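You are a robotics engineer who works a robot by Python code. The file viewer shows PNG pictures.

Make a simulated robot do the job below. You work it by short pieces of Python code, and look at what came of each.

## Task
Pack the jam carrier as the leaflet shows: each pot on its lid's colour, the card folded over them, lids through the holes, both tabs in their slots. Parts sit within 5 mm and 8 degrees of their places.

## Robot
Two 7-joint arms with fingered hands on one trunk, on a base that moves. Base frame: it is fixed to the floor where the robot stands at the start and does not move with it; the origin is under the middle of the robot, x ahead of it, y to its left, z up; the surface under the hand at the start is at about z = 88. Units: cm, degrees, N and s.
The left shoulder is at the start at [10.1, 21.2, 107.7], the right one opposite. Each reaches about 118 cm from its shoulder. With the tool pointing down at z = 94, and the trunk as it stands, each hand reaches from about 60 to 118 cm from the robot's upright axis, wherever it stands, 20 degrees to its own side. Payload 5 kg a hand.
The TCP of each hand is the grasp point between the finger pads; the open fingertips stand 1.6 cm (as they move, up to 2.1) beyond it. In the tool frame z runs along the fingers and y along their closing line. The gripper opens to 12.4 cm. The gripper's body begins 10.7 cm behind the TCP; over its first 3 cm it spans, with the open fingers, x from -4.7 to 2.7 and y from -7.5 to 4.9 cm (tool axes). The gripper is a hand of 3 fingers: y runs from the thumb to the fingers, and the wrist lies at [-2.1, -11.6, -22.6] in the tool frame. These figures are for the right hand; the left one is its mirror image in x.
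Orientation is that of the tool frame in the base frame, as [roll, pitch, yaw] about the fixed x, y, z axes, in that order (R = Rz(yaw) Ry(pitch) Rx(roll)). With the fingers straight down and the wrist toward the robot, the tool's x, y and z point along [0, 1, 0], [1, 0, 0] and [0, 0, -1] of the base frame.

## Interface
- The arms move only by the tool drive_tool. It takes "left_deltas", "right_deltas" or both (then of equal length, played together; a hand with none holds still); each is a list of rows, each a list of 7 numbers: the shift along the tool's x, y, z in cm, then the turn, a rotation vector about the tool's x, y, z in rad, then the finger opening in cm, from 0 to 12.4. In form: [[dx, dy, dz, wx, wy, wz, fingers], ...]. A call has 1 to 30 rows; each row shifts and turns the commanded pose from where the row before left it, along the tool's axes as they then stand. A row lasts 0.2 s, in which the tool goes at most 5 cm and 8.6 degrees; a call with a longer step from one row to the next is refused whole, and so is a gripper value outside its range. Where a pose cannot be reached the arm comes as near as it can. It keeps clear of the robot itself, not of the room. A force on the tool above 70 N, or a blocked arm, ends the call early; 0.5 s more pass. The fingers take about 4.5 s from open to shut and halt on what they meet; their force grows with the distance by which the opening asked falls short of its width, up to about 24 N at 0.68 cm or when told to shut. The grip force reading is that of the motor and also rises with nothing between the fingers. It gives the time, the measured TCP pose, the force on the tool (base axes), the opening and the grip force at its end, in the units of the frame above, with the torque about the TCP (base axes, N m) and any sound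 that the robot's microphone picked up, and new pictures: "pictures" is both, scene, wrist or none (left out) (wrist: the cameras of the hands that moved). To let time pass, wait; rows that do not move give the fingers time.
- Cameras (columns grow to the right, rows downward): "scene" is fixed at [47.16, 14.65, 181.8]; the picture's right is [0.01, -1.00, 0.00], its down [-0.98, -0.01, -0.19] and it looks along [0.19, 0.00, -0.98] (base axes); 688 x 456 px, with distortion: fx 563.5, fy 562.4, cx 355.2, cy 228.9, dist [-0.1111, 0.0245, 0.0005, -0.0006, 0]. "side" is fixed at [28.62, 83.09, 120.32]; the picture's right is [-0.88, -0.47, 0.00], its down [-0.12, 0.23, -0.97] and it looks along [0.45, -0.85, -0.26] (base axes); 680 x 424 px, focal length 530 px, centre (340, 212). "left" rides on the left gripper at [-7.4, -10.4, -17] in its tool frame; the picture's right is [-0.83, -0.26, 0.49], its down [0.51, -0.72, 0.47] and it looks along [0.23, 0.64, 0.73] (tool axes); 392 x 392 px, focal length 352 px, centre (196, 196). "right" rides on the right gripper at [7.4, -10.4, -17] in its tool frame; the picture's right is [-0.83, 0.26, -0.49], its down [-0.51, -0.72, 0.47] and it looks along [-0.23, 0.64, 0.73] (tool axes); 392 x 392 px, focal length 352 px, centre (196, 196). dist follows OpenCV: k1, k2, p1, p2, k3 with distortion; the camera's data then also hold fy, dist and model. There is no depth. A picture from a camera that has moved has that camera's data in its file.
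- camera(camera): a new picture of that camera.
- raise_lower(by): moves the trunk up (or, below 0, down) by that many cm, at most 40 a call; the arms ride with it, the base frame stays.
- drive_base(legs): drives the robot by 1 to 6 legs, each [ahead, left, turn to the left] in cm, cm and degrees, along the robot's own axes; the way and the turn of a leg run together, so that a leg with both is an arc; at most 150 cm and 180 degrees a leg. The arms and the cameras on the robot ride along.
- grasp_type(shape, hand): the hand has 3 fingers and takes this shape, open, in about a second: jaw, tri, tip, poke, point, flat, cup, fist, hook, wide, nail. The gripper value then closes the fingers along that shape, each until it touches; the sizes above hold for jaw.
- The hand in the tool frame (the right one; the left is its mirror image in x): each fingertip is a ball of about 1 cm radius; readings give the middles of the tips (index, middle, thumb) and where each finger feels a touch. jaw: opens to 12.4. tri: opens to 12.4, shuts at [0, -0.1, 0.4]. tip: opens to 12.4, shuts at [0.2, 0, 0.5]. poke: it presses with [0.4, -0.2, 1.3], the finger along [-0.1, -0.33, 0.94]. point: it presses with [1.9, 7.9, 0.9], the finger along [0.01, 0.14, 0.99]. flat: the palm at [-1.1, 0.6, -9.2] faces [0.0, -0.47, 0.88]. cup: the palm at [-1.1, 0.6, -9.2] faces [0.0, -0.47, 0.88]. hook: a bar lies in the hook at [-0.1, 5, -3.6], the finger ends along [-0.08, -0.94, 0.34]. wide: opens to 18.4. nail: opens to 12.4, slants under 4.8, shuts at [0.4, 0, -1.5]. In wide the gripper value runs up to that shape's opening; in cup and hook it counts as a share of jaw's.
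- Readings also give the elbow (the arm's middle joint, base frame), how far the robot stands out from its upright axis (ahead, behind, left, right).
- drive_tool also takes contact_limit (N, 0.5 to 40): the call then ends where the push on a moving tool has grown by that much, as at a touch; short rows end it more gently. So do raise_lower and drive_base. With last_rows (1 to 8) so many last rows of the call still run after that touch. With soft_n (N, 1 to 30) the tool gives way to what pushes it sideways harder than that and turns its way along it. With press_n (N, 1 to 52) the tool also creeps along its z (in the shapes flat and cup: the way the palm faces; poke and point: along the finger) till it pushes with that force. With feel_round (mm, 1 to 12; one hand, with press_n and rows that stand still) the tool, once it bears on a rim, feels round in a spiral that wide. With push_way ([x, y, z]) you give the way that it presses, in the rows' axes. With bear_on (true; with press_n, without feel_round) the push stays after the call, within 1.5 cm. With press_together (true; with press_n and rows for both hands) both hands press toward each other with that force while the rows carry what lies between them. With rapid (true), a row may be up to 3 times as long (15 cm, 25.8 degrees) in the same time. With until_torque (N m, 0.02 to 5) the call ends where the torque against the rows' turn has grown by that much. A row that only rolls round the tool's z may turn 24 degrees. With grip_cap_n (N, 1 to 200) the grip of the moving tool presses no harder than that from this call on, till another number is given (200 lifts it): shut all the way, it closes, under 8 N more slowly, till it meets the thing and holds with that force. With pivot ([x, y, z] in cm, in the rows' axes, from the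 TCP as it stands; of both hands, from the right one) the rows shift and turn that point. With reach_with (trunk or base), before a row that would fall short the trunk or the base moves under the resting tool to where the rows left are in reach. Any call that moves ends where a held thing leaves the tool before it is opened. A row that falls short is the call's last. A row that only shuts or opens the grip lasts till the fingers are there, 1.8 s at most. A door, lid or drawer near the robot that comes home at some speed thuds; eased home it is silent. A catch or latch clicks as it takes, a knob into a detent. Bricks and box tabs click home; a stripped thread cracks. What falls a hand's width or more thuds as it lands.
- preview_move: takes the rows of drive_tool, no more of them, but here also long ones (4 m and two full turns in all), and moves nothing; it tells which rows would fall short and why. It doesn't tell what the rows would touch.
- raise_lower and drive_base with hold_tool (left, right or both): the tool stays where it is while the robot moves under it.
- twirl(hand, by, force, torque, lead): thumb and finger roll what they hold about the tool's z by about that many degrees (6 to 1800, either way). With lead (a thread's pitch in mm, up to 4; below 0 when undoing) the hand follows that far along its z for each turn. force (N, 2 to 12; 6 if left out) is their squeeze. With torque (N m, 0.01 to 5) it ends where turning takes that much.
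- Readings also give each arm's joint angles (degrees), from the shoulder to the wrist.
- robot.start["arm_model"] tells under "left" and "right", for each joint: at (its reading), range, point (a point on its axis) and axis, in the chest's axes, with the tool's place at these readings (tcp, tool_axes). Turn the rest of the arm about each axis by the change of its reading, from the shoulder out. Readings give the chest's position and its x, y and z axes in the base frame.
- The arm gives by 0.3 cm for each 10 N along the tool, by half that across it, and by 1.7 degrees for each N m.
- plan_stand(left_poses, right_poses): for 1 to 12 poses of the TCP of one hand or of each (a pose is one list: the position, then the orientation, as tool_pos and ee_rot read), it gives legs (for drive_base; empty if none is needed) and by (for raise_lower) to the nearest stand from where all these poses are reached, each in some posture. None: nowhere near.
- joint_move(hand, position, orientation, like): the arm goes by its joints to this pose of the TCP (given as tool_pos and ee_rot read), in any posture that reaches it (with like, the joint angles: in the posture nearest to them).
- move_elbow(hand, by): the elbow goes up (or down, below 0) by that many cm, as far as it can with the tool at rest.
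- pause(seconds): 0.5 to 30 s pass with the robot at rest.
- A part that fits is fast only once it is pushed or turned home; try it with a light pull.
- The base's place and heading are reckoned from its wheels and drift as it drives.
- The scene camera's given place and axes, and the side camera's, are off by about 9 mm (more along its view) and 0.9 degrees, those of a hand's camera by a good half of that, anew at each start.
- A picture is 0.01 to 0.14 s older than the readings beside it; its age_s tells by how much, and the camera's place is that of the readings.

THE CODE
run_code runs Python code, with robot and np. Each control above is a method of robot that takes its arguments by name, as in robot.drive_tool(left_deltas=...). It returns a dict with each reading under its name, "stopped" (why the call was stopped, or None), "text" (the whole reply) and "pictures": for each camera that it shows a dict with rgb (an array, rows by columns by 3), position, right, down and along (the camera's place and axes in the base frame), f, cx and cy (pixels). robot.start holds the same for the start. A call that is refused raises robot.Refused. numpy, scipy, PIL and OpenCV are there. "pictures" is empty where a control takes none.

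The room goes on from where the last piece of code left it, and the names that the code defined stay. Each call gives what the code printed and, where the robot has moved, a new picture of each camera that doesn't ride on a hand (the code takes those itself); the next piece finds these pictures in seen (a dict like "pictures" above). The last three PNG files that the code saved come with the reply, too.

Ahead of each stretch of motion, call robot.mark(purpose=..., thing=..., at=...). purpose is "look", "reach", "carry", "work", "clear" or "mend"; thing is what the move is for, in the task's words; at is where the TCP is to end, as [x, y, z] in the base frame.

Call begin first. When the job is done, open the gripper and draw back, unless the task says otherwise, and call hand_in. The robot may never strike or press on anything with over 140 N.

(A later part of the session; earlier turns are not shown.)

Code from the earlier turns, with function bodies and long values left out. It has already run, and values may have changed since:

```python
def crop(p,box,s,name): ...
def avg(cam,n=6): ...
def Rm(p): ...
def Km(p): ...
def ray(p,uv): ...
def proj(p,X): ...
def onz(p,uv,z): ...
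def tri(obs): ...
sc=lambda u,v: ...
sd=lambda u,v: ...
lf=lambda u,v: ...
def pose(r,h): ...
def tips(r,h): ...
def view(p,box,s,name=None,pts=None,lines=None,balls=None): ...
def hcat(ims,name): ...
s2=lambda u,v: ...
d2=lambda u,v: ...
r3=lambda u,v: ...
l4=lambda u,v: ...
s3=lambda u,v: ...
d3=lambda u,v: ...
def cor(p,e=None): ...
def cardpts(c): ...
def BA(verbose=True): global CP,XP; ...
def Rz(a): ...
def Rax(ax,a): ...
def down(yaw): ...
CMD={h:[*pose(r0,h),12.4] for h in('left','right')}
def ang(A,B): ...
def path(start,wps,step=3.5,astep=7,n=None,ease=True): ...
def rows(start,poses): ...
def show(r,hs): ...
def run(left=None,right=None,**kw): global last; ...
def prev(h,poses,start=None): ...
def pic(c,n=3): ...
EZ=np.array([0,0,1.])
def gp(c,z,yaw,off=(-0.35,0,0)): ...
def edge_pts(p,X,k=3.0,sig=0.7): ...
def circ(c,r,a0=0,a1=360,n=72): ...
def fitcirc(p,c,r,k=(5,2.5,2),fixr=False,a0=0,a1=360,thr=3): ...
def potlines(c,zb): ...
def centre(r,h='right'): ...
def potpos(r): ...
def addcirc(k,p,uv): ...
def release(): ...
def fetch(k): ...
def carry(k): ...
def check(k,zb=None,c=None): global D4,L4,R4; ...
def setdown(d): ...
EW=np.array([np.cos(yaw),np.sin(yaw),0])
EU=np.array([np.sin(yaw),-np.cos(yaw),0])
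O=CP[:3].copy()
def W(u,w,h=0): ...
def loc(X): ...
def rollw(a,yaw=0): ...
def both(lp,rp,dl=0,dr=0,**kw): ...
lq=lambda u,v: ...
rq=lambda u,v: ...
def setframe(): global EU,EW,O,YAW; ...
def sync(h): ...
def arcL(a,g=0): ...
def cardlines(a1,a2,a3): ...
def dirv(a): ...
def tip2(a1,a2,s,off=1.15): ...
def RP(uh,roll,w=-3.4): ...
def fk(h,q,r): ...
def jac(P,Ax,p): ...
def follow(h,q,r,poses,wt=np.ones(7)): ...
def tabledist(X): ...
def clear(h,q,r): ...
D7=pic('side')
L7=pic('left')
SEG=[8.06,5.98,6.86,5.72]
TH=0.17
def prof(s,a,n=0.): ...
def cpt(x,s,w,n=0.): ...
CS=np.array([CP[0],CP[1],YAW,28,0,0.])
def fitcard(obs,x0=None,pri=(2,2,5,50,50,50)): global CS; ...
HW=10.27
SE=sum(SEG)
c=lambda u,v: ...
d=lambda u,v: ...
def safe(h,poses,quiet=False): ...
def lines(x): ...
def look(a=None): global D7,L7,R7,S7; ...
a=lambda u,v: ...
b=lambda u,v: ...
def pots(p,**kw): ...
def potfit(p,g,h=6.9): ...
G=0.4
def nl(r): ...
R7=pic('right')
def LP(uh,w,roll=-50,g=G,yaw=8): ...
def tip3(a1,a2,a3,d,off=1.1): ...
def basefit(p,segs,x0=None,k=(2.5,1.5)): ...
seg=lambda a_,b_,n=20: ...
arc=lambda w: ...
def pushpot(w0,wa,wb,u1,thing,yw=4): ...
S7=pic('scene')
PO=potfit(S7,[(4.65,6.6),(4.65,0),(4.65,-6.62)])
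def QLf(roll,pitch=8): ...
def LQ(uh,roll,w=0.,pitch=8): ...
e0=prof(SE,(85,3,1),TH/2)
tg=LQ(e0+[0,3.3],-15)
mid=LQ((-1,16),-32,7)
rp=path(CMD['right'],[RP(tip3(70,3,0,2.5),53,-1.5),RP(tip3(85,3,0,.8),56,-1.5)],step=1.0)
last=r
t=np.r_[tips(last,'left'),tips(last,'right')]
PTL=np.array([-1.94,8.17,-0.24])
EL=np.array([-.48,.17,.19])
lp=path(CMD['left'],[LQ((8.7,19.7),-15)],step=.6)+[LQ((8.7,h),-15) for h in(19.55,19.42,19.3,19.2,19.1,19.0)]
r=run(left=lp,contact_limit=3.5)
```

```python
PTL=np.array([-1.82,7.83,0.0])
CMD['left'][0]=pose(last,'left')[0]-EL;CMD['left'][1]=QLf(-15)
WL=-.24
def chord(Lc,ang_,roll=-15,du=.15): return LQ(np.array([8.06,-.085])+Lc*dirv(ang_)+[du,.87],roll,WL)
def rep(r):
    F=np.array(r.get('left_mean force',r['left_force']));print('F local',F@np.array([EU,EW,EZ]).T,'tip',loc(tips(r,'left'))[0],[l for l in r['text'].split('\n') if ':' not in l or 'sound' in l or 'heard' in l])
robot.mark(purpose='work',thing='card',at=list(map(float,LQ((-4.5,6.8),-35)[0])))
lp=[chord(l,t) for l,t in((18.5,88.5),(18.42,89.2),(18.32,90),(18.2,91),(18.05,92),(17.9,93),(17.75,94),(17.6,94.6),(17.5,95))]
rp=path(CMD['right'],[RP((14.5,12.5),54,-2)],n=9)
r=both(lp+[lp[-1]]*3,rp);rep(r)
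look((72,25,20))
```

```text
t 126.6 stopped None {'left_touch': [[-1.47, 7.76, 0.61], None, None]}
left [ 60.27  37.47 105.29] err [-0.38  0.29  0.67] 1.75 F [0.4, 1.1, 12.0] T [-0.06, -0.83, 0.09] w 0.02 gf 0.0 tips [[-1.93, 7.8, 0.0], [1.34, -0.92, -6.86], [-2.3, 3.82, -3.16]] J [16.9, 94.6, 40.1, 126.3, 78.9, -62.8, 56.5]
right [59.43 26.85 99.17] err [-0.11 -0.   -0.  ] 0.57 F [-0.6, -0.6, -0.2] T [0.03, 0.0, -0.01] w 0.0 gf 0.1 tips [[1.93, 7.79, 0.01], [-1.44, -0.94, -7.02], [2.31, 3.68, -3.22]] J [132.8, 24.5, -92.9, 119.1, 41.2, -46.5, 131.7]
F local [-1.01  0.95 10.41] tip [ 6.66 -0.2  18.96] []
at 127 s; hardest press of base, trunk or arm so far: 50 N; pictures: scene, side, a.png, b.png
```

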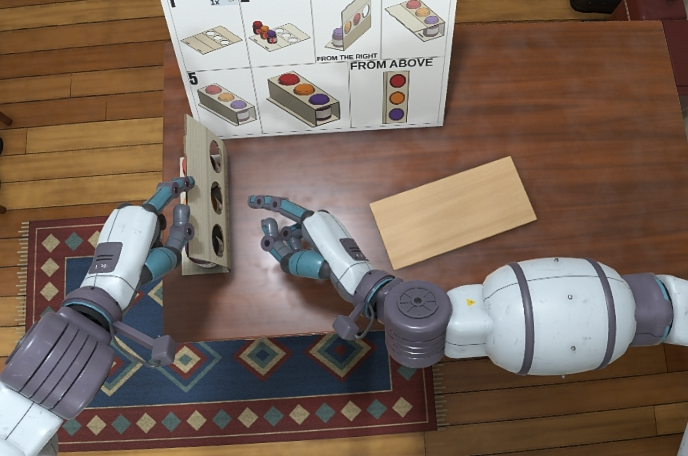

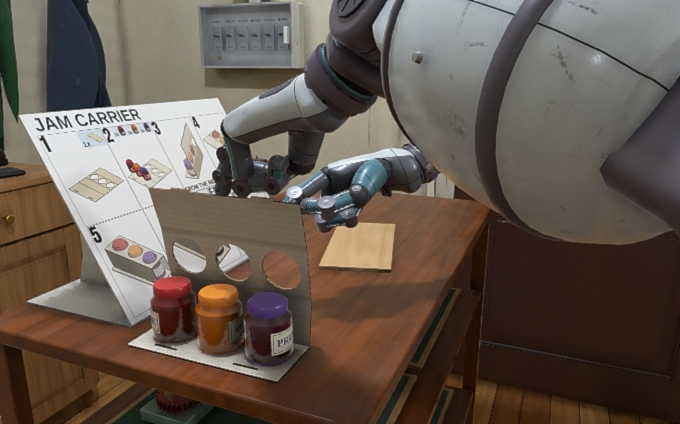

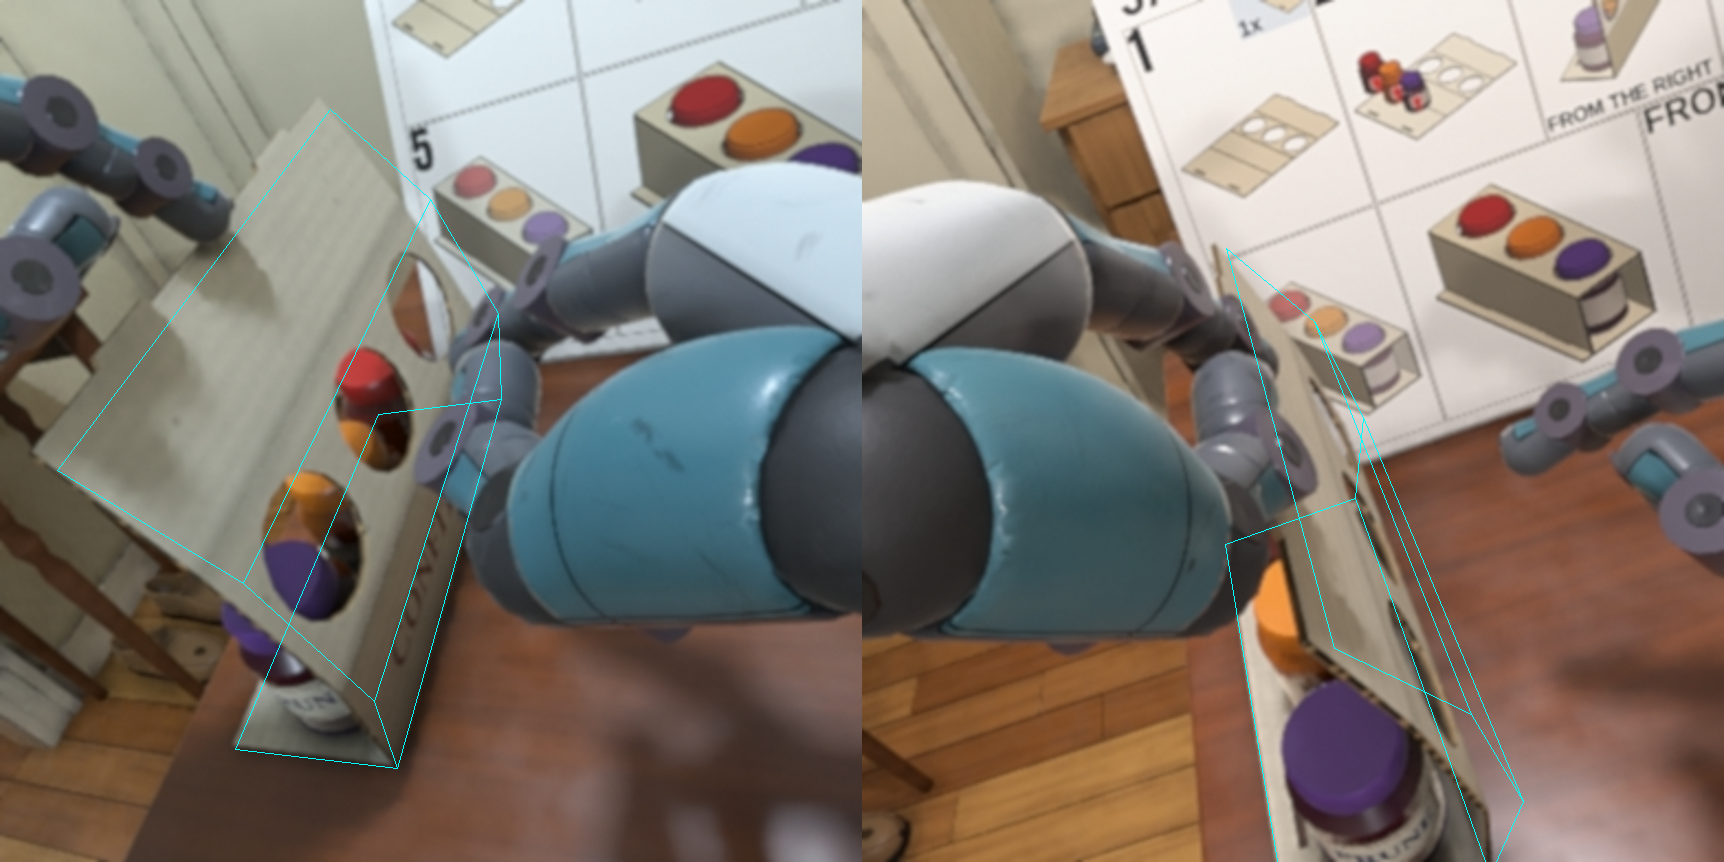

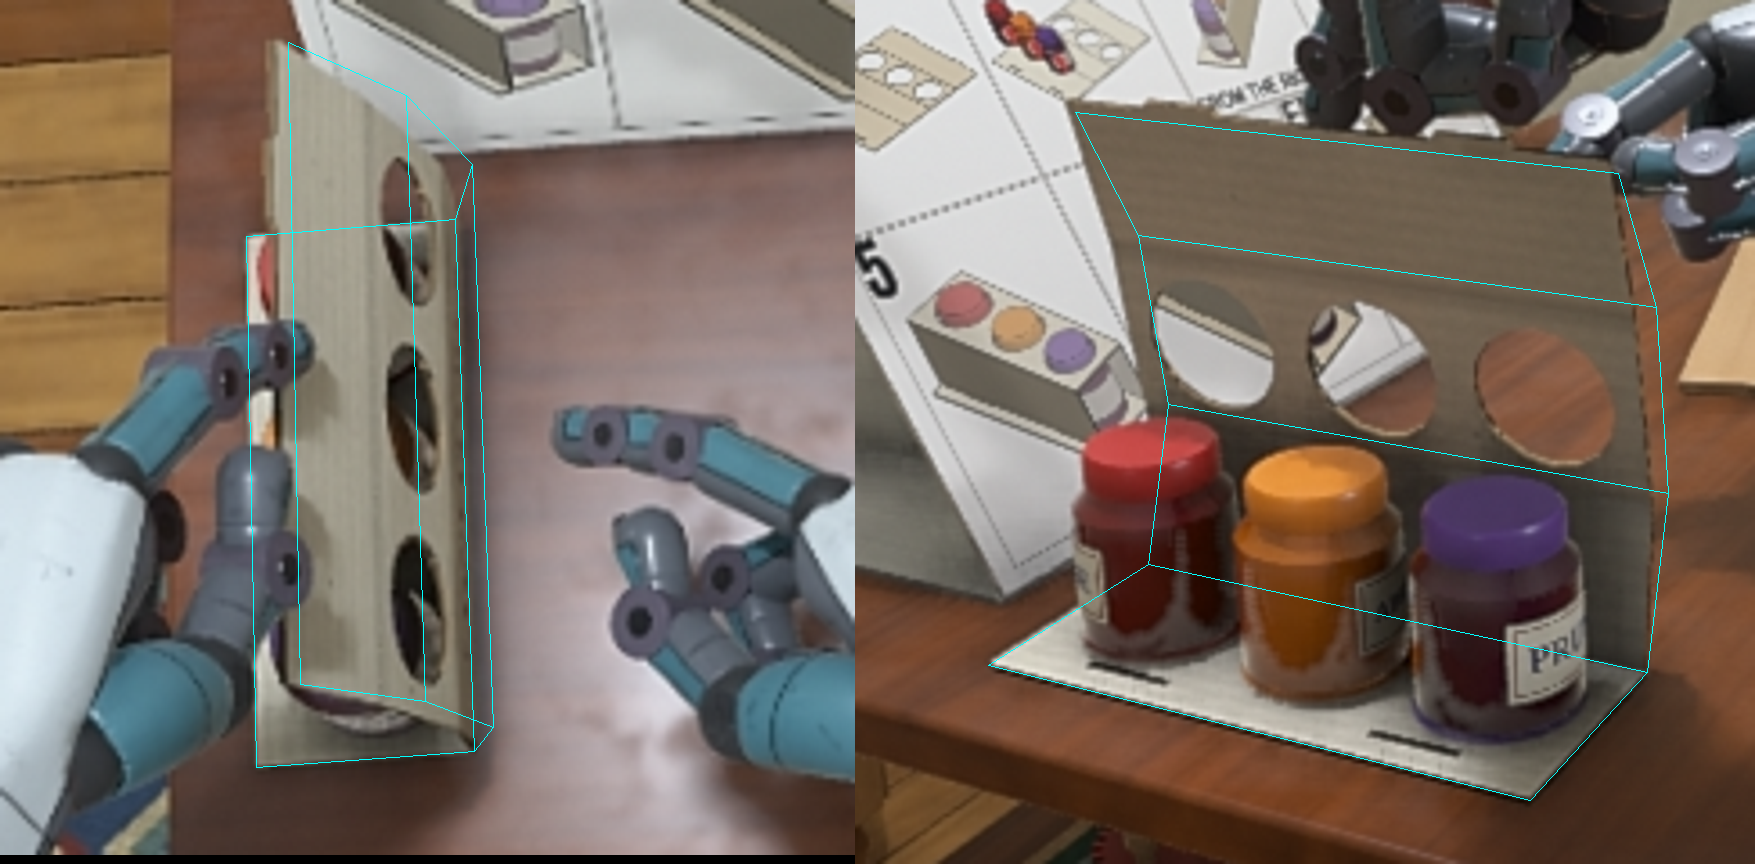

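```python
CT=np.array([-1.45,7.78,0.72])
def LE(uh,roll):
    Q=QLf(roll);return [W(uh[0],WL,uh[1])-Q@CT-EL,Q,12.4]
def edge_cmd(): return loc(CMD['left'][0]+EL+CMD['left'][1]@CT)
def edge_meas(r): p,Q=pose(r,'left');return loc(p+Q@CT)
print(edge_cmd(),edge_meas(last));WL=edge_cmd()[1]
e=edge_cmd()[[0,2]]
lp=[LE(e+np.array([-.6,-1.1])*s,-15-15*s) for s in np.linspace(0,1,9)[1:]]
assert safe('left',lp)>3
r=run(left=lp+[lp[-1]]*3);rep(r);print(edge_meas(r))
look((72,35,15))
```

```text
[ 6.51 -0.19 17.43] [ 6.38 -0.1  18.15]
left min table clearance 25.0 end q [ 15.39  87.72  39.08 123.86  85.44 -55.33  55.12] elbow [  7.78  68.87 107.33] wrist [ 44.79  48.14 120.08]
t 129.2 stopped None {'left_touch': [[-1.26, 7.49, 0.58], None, None]}
left [ 60.1   37.87 103.41] err [-0.51  0.33  0.2 ] 0.83 F [0.0, -0.1, 3.4] T [-0.02, -0.27, 0.06] w 11.91 gf 0.1 tips [[-1.76, 7.59, 0.14], [1.34, -0.92, -6.86], [-2.3, 3.82, -3.16]] J [16.6, 86.1, 39.2, 124.7, 84.5, -56.6, 54.8]
F local [-0.56  0.28  4.49] tip [ 5.73 -0.49 17.07] []
[ 5.73 -0.21 16.44]
at 129 s; hardest press of base, trunk or arm so far: 50 N; pictures: scene, side, a.png, b.png
```

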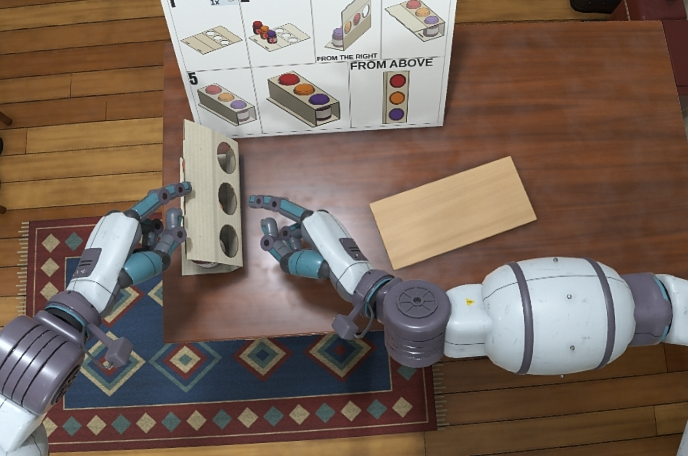

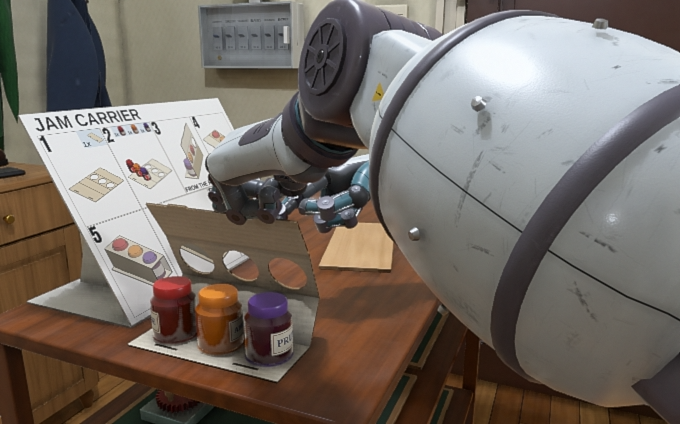

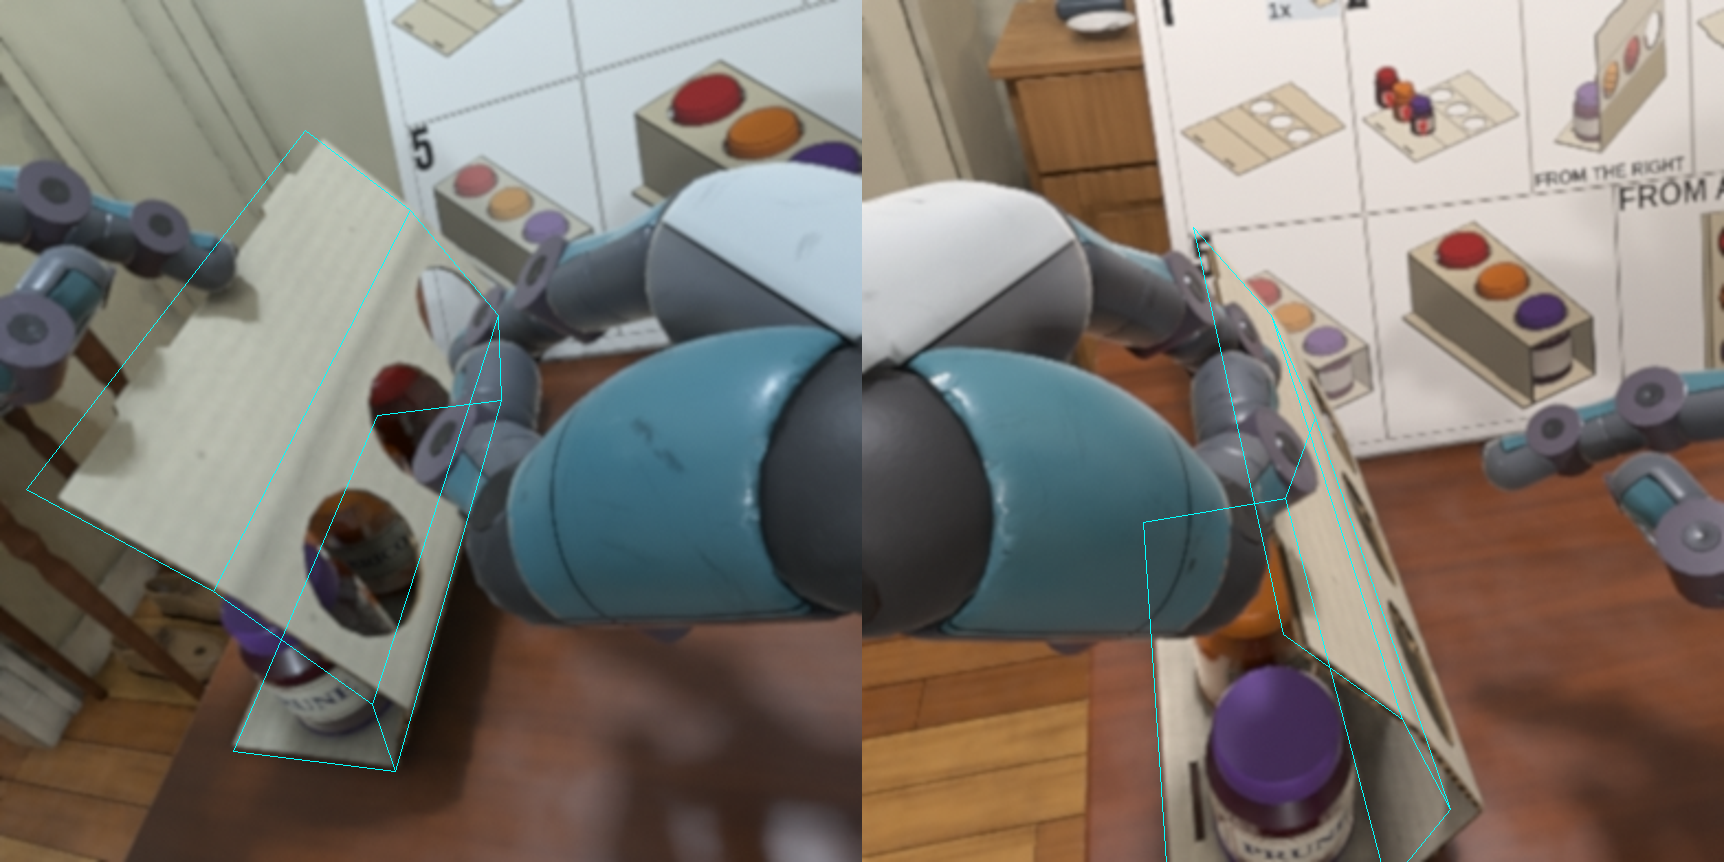

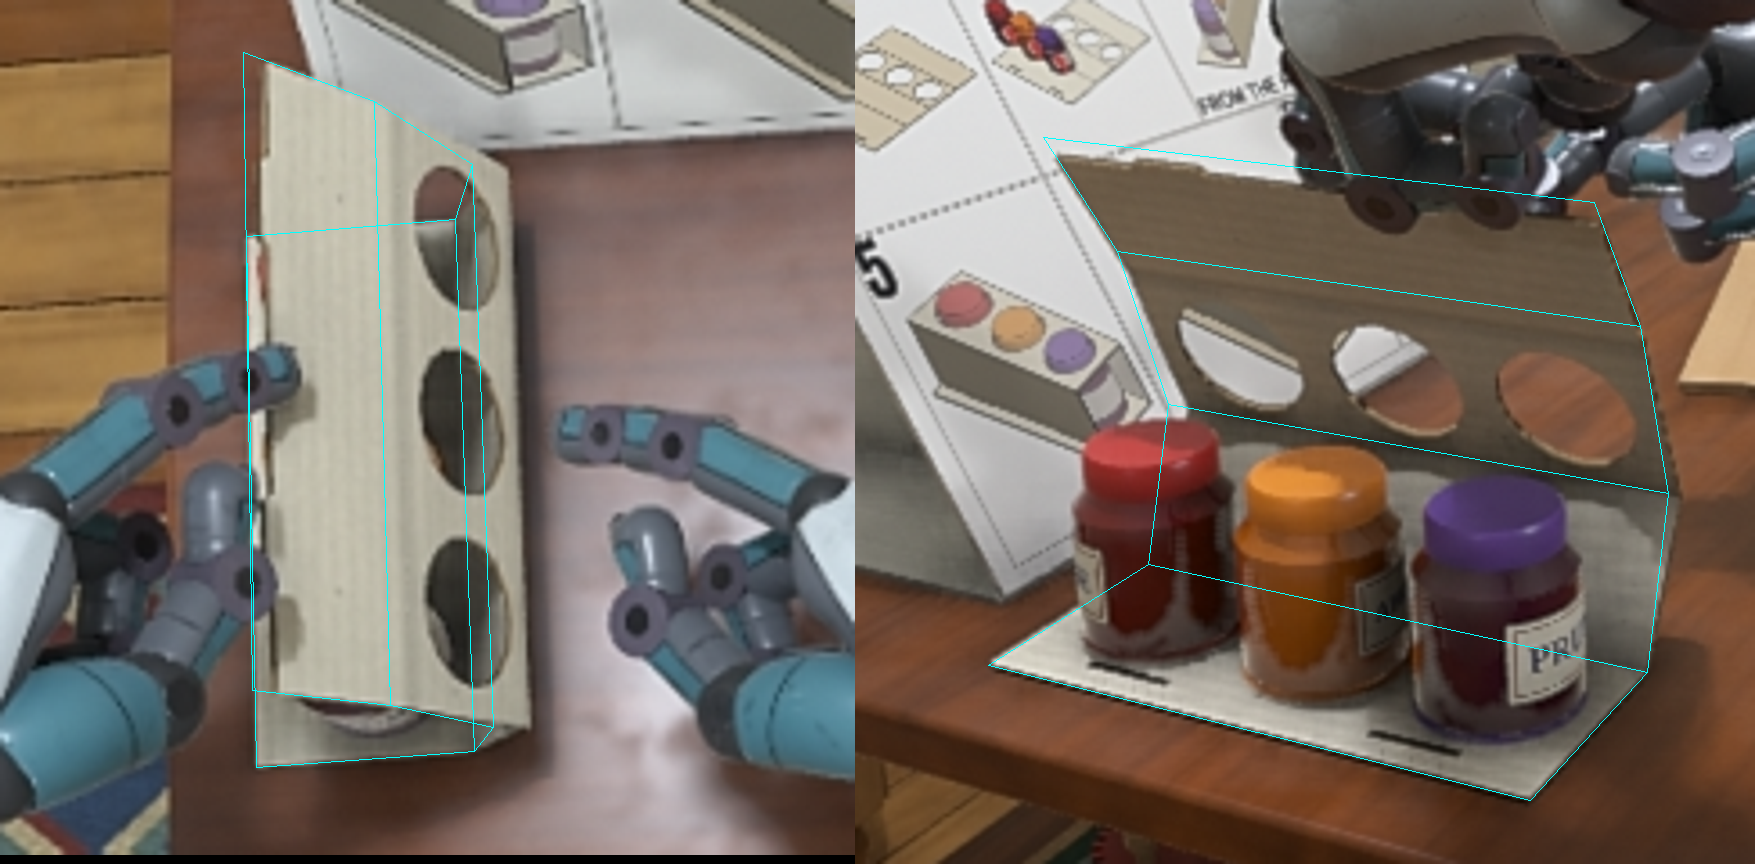

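```python
FX=(.03,.03,.1,50,50,50)
fitcard([(S7,a(268,64),(SE,HW,TH)),(S7,a(277,690),(SE,-HW,TH)),(S7,a(529,727),(14.04,-HW,TH)),(S7,a(461,420),(17.45,0,TH)),(S7,a(468,613),(17.45,-6.62,TH)),(D7,b(1056,152),(SE,HW,TH)),(D7,b(1398,380),(17.45,0,TH/2)),(D7,b(1566,407),(17.45,-6.62,TH/2)),(R7,c(58,497),(SE,-HW,TH)),(R7,c(324,139),(SE,HW,TH)),(R7,c(404,707),(14.04,-HW,TH))],x0=np.r_[CS[:3],59,55,8],pri=FX)
print(prof(SE,CS[3:],TH))
t=np.r_[tips(last,'left'),tips(last,'right')]
hcat([view(cor(S7),(160,160,215,225),10,balls=t,pts=t),view(cor(R7),(40,70,130,160),7,balls=t,pts=t)],'a.png')
```

```text
card [67.6  43.39  6.05 60.96 51.63  7.96] res [-0.21 -1.51  0.14  0.11 -0.18 -0.24 -0.12 -0.22 -0.15 -0.89  0.36 -0.69 -0.44 -0.67 -0.22 -0.54 -0.57  1.57 -0.42 -0.5   1.87  2.81]
[ 5.49 16.45]
at 129 s; hardest press of base, trunk or arm so far: 50 N; pictures: a.png
```

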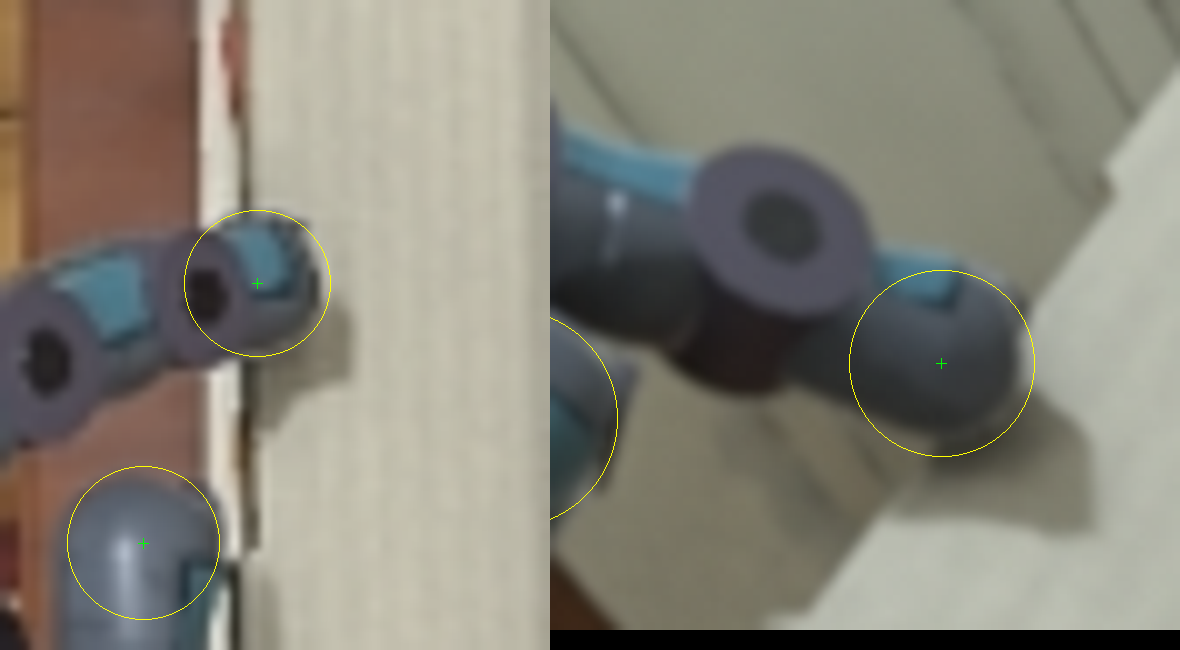

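```python
CT=np.array([-1.24,7.6,0.6]);EL=np.array([-.5,.28,0.]);WL=edge_cmd()[1];print(edge_cmd(),edge_meas(last))
def edge(a): return prof(SE,a,TH)
def wallpt(a1,rr=4.9,off=1.0): return prof(8.06+rr,(a1,0,0),TH+off)
def moments(a,F,pt):
    o=[]
    for s in np.cumsum(SEG)[:3]:
        q=pt-prof(s,a,TH/2);o.append(q[0]*(-F[1])-q[1]*(-F[0]))
    return np.array(o)
print(moments(CS[3:],(-.56,4.49),edge(CS[3:])))
PT=np.array([1.9,7.78,0.])
lp=path(CMD['left'],[LE(edge((65,53,8))+[0.03,-.2],-40),LE(edge((71,54,8))+[.06,-.2],-50)],n=12)
rp=path(CMD['right'],[RP((13.6,6),55,-1.2),RP(wallpt(70),55,-.9)],n=14)
assert safe('left',lp)>3 and safe('right',rp)>3
robot.mark(purpose='work',thing='card',at=list(map(float,LE(edge((70,56,60)),-58)[0])))
r=both(lp,rp+[rp[-1]]*3);rep(r);print(edge_meas(r),edge((71,54,8)),loc(tips(r,'right')),r['right_elbow'])
look((71,54,8))
```

```text
[ 5.59 -0.43 16.11] [ 5.52 -0.45 16.42]
[ 2.27 18.23  9.94]
left min table clearance 21.8 end q [ 16.62  75.47  37.8  119.38  97.5  -49.54  47.39] elbow [ 4.41 67.88 97.74] wrist [ 43.96  56.03 113.77]
right min table clearance 7.8 end q [123.71  19.78 -94.91 114.55  29.91 -45.75 134.41] elbow [ 50.98 -34.27 105.45] wrist [ 50.78   9.9  101.9 ]
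t 132.9 stopped None {'left_touch': [[-1.41, 7.73, 0.59], None, None]}
left [ 59.69  40.84 102.14] err [-0.62  0.42  0.04] 0.46 F [-0.6, 0.5, 3.0] T [0.02, -0.23, 0.08] w 11.91 gf 0.0 tips [[-1.95, 7.81, -0.04], [1.34, -0.92, -6.86], [-2.3, 3.82, -3.16]] J [17.6, 73.7, 38.7, 119.9, 97.0, -51.3, 47.2]
right [60.33 30.74 90.85] err [0.11 0.05 0.14] 0.34 F [0.0, -0.1, 0.2] T [0.03, 0.04, 0.02] w 0.0 gf 0.0 tips [[1.93, 7.79, 0.01], [-1.44, -0.94, -7.02], [2.31, 3.68, -3.22]] J [124.1, 19.8, -94.8, 114.8, 29.7, -46.0, 134.8]
F local [-1.02 -0.57  2.87] tip [ 2.09 -0.43 16.3 ] []
[ 2.14 -0.54 15.33] [ 2.23 15.43] [[10.72 -0.78  4.35]
 [18.39 -9.54  5.56]
 [13.14 -4.91  6.49]] [51.16, -34.11, 105.2]
at 133 s; hardest press of base, trunk or arm so far: 50 N; pictures: scene, side, a.png, b.png
```

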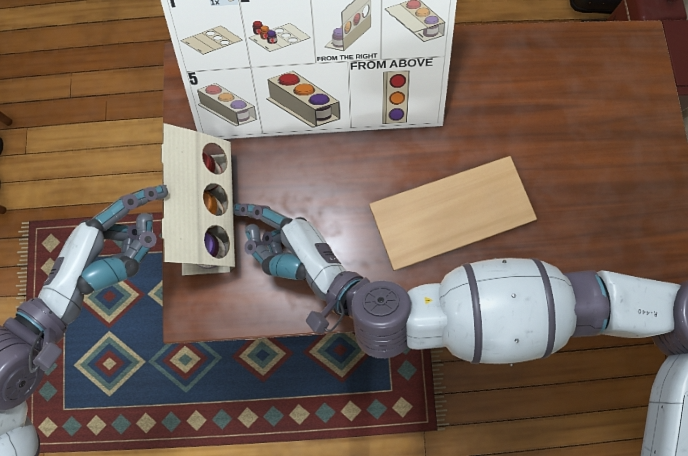

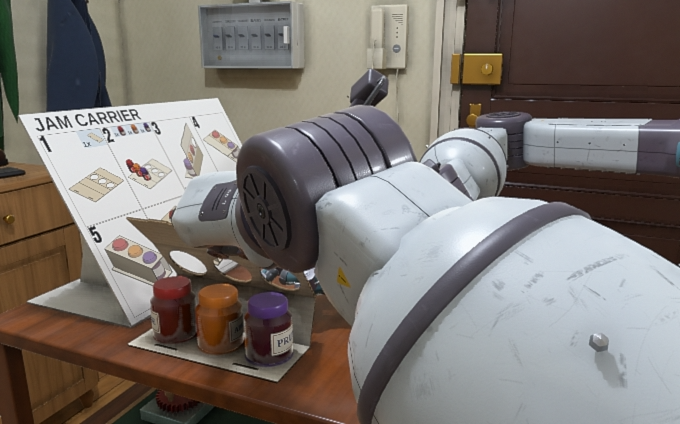

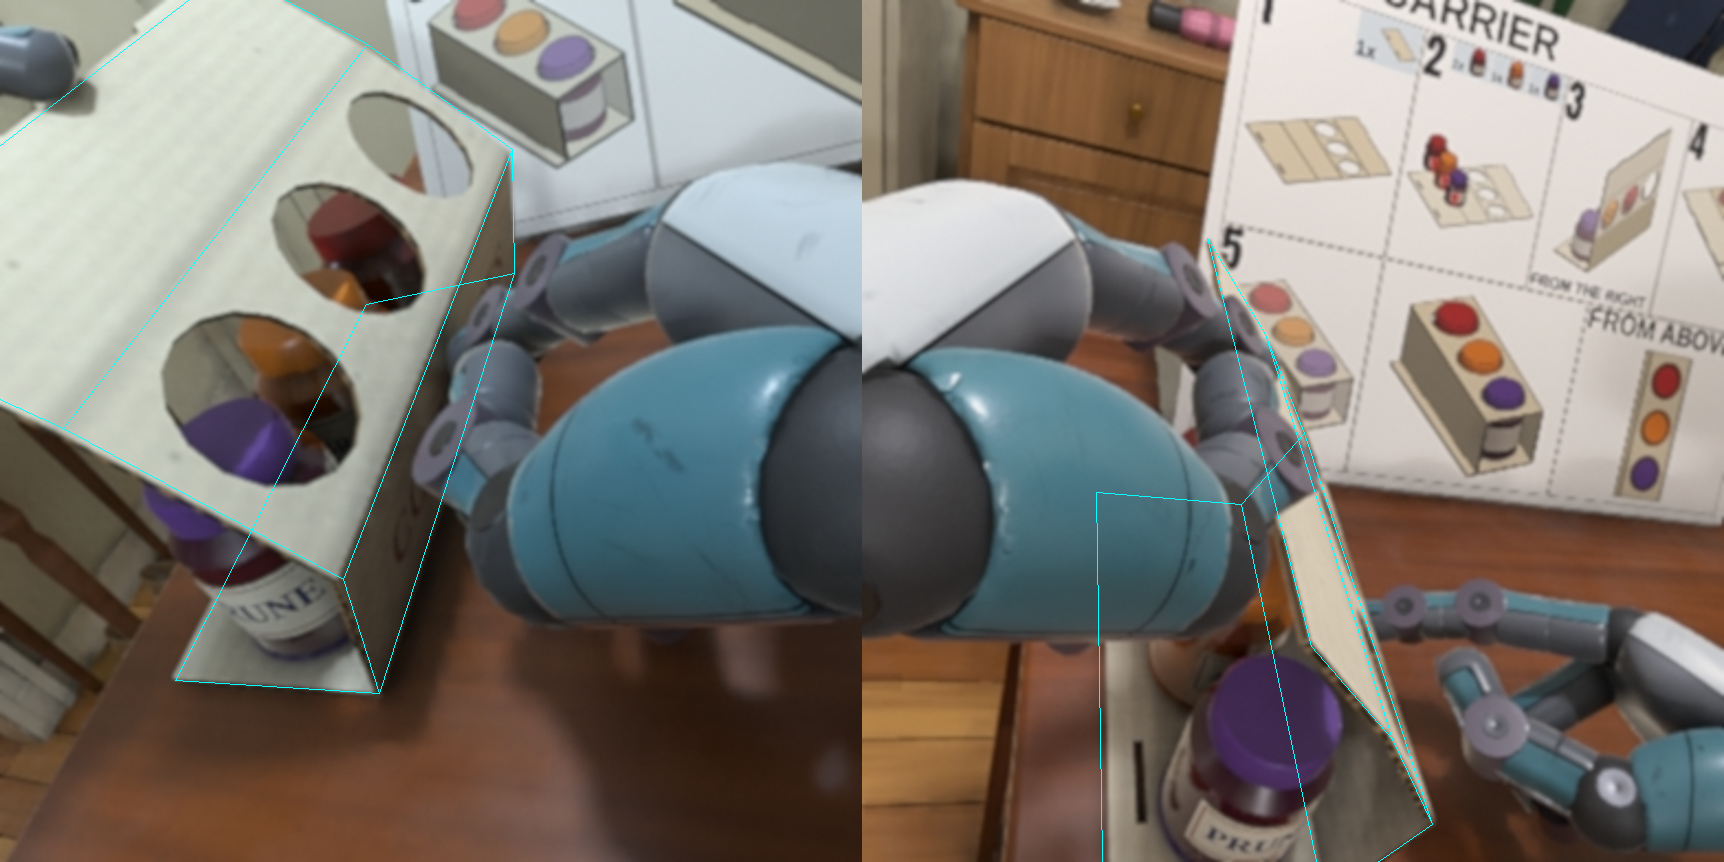

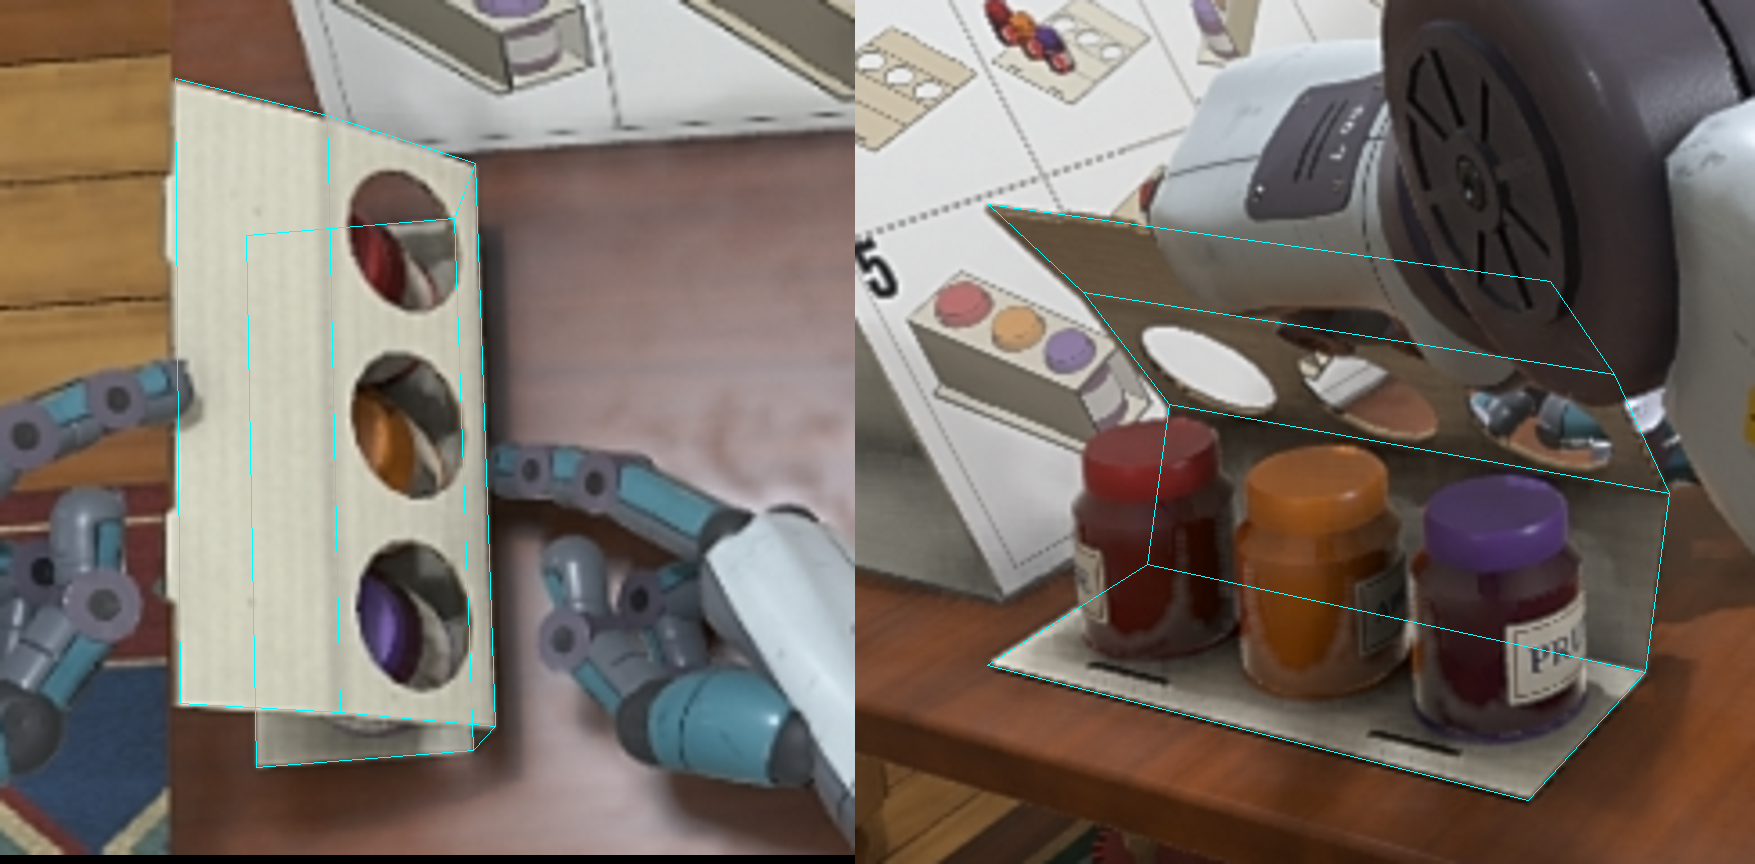

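```python
EL=np.array([-.6,.38,-.1]);WL=edge_cmd()[1];e=edge_cmd()[[0,2]];print(e)
pts_=[edge((71,54.3,9))+[.12,-.2],edge((71,54.6,12))+[.25,-.38],edge((70.5,55,17))+[.38,-.55],edge((70.5,55.5,28))+[.3,-.42],edge((70.5,56,42))+[.2,-.28],edge((70.5,56.5,55))+[.15,-.2]]
print(np.array(pts_))
lp=path(CMD['left'],[LE(q,ro) for q,ro in zip(pts_,(-56,-60,-60,-60,-60,-60))],step=.3,astep=2)
print(len(lp));assert safe('left',lp)>3
r=run(left=lp+[lp[-1]]*4,contact_limit=22);rep(r);show(r,['right']);print(edge_meas(r),r.get('right_mean force'))
look((70.5,56.5,55))
```

```text
[ 2.18 15.13]
[[ 2.23 15.12]
 [ 2.1  14.69]
 [ 1.97 14.14]
 [ 1.22 13.27]
 [ 0.59 12.01]
 [ 0.36 10.72]]
23
left min table clearance 18.0 end q [ 17.56  67.12  34.24 116.89 103.17 -46.71  40.57] elbow [ 2.53 65.95 90.92] wrist [ 43.61  59.38 106.13]
t 138.7 stopped None {'left_touch': [[-0.86, 7.43, -2.35], None, [-0.75, -0.18, -4.32]]}
left [59.53 42.36 97.59] err [-0.61  0.35 -0.04] 0.47 F [-0.9, -0.6, -0.1] T [0.03, 0.01, 0.0] w 11.91 gf 0.2 tips [[-1.83, 7.67, 0.0], [1.34, -0.92, -6.86], [-2.29, 3.65, -3.26]] J [16.9, 66.3, 35.8, 117.2, 103.1, -47.8, 40.1]
F local [ 0.11 -0.05  0.64] tip [ 0.18 -0.55 11.63] []
t 138.7 stopped None {'left_touch': [[-0.86, 7.43, -2.35], None, [-0.75, -0.18, -4.32]]}
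right [60.35 30.73 90.85] err [0.13 0.04 0.14] 0.34 F [0.5, 0.2, 0.0] T [0.03, -0.03, -0.02] w 0.0 gf 0.1 tips [[1.97, 7.72, 0.02], [-1.44, -0.94, -7.02], [2.31, 3.68, -3.22]] J [124.2, 19.8, -94.8, 114.8, 29.8, -46.1, 134.8]
[ 0.4  -0.53 10.81] [0.14, 0.03, 0.06]
at 139 s; hardest press of base, trunk or arm so far: 50 N; pictures: scene, side, a.png, b.png
```

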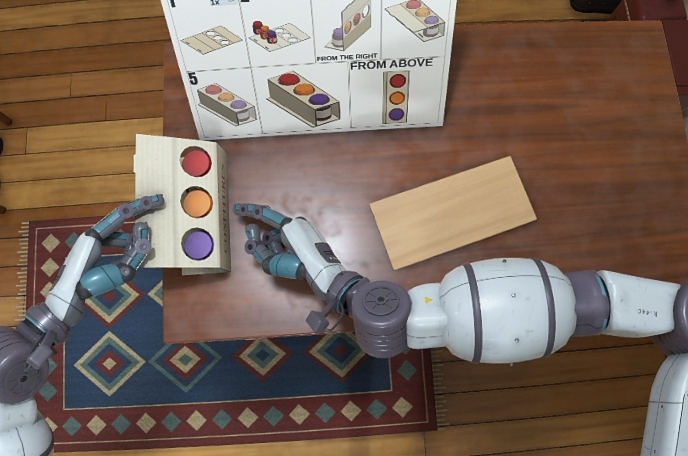

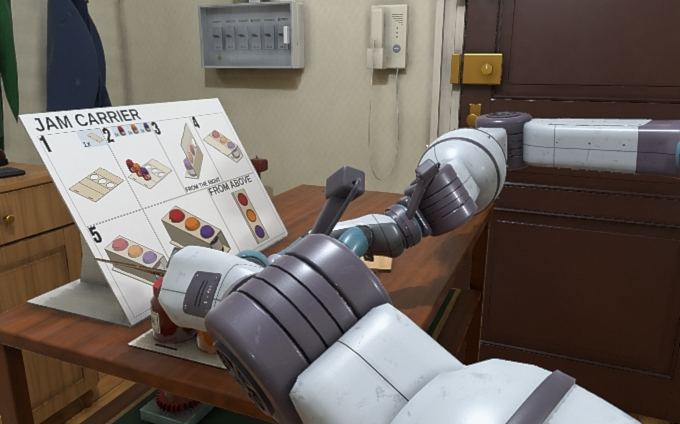

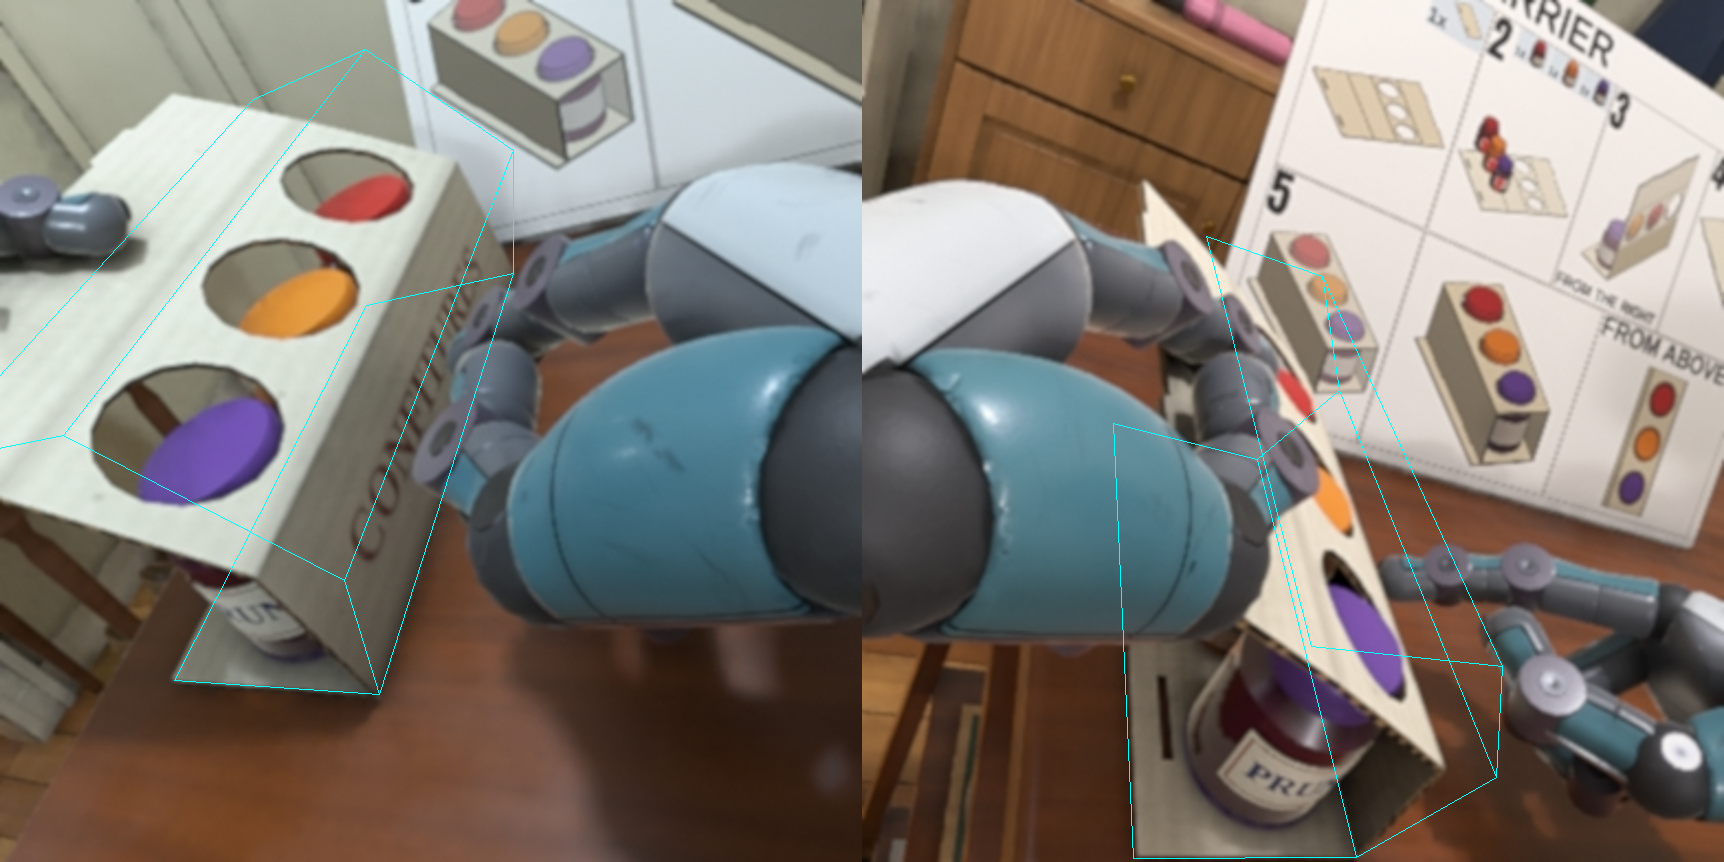

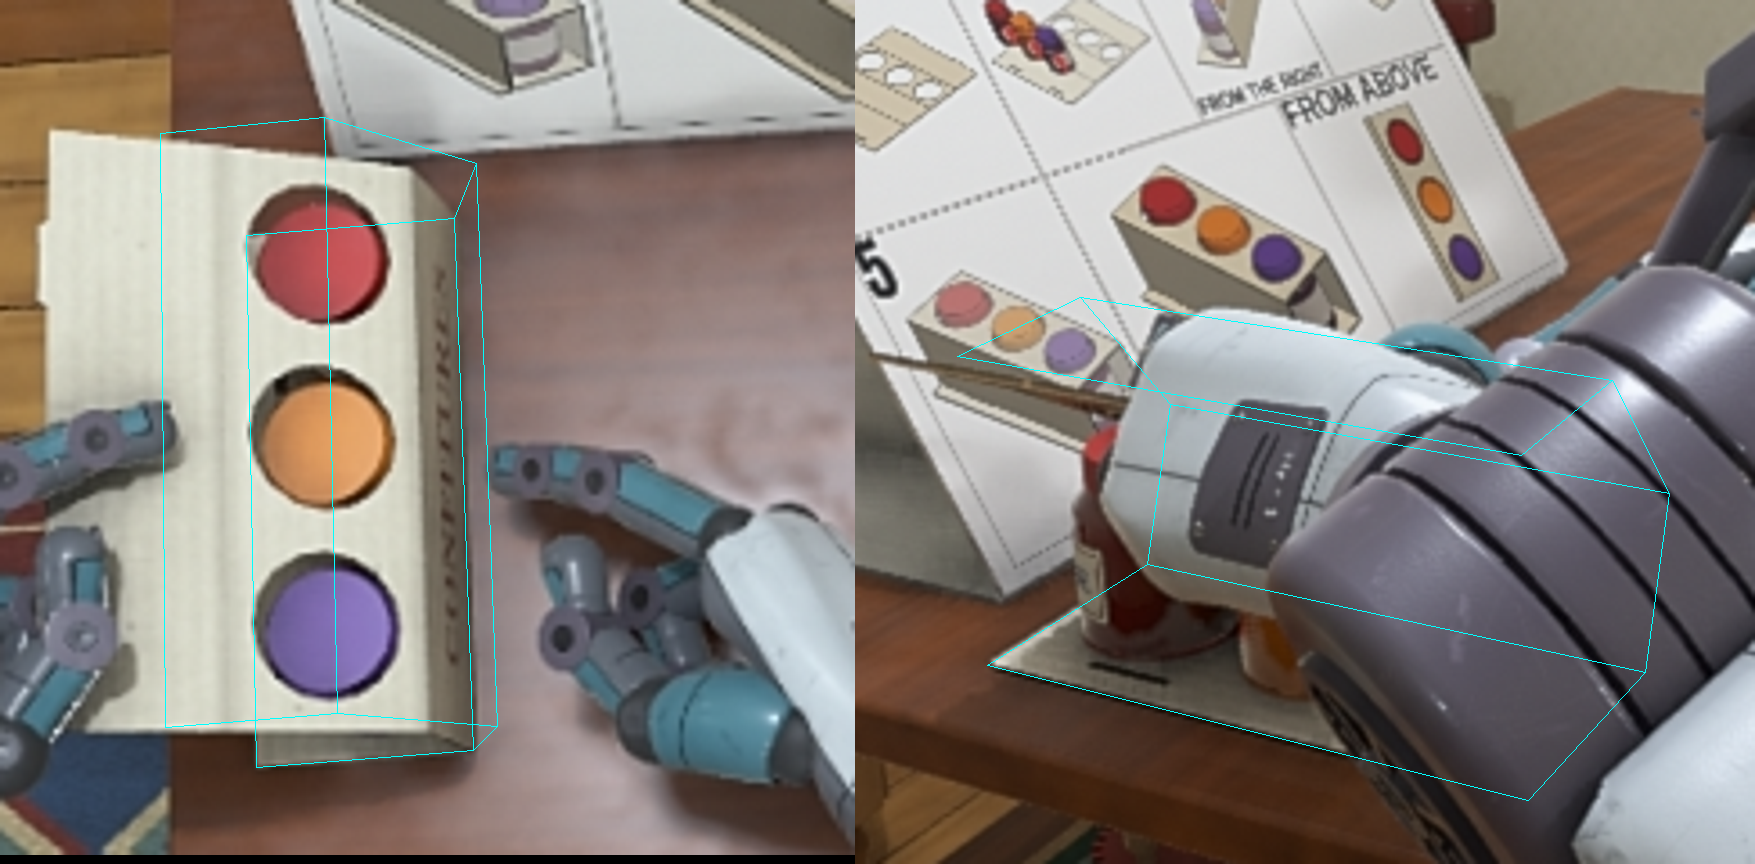

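```python
fitcard([(S7,a(50,129),(SE,HW,TH)),(S7,a(411,166),(14.04,HW,TH)),(S7,a(430,731),(14.04,-HW,TH)),(S7,a(318,254),(17.45,6.62,TH)),(S7,a(322,436),(17.45,0,TH)),(S7,a(326,625),(17.45,-6.62,TH)),(D7,b(871,354),(SE,HW,TH)),(R7,c(172,94),(SE,HW,TH)),(R7,c(254,574),(14.04,-HW,TH)),(R7,c(455,158),(14.04,HW,TH)),(L7,d(1143,181),(SE,HW,TH)),(L7,d(1444,766),(14.04,-HW,TH))],x0=np.r_[CS[:3],93,60,3],pri=FX)
print(edge(CS[3:]))
PO=potfit(S7,PO)
p,Q=pose(last,'left');print(loc(p+np.array([last['left_touch'][0],last['left_touch'][2]])@Q.T))
hcat([view(cor(S7),(165,135,240,280),6,lines=[circ(W(*q,6.9),2.17) for q in PO]),view(cor(L7),(110,230,290,392),5,lines=lines(CS)+[circ(W(4.64,-6.62,h),rr) for h,rr in((0,2.7),(4.6,2.7),(5.4,2.2),(6.9,2.17))])],'a.png')
```

```text
card [67.58 43.39  6.03 94.79 47.52 17.07] res [-0.15 -0.08 -0.59  0.04 -0.96  0.03  0.3  -0.96  0.23 -0.7   0.37 -0.64 -0.59 -0.7   1.35  0.32  0.69  0.48  0.5   0.55 -0.92 -1.41 -0.06  1.94]
[-3.19 12.16]
[4.82 6.48] 2.32 0.052
[ 4.84 -0.16] 2.32 0.018
[ 4.69 -6.65] 2.45 0.037
[[-2.29 -1.09 11.95]
 [-3.11 -8.91 12.27]]
at 139 s; hardest press of base, trunk or arm so far: 50 N; pictures: a.png
```

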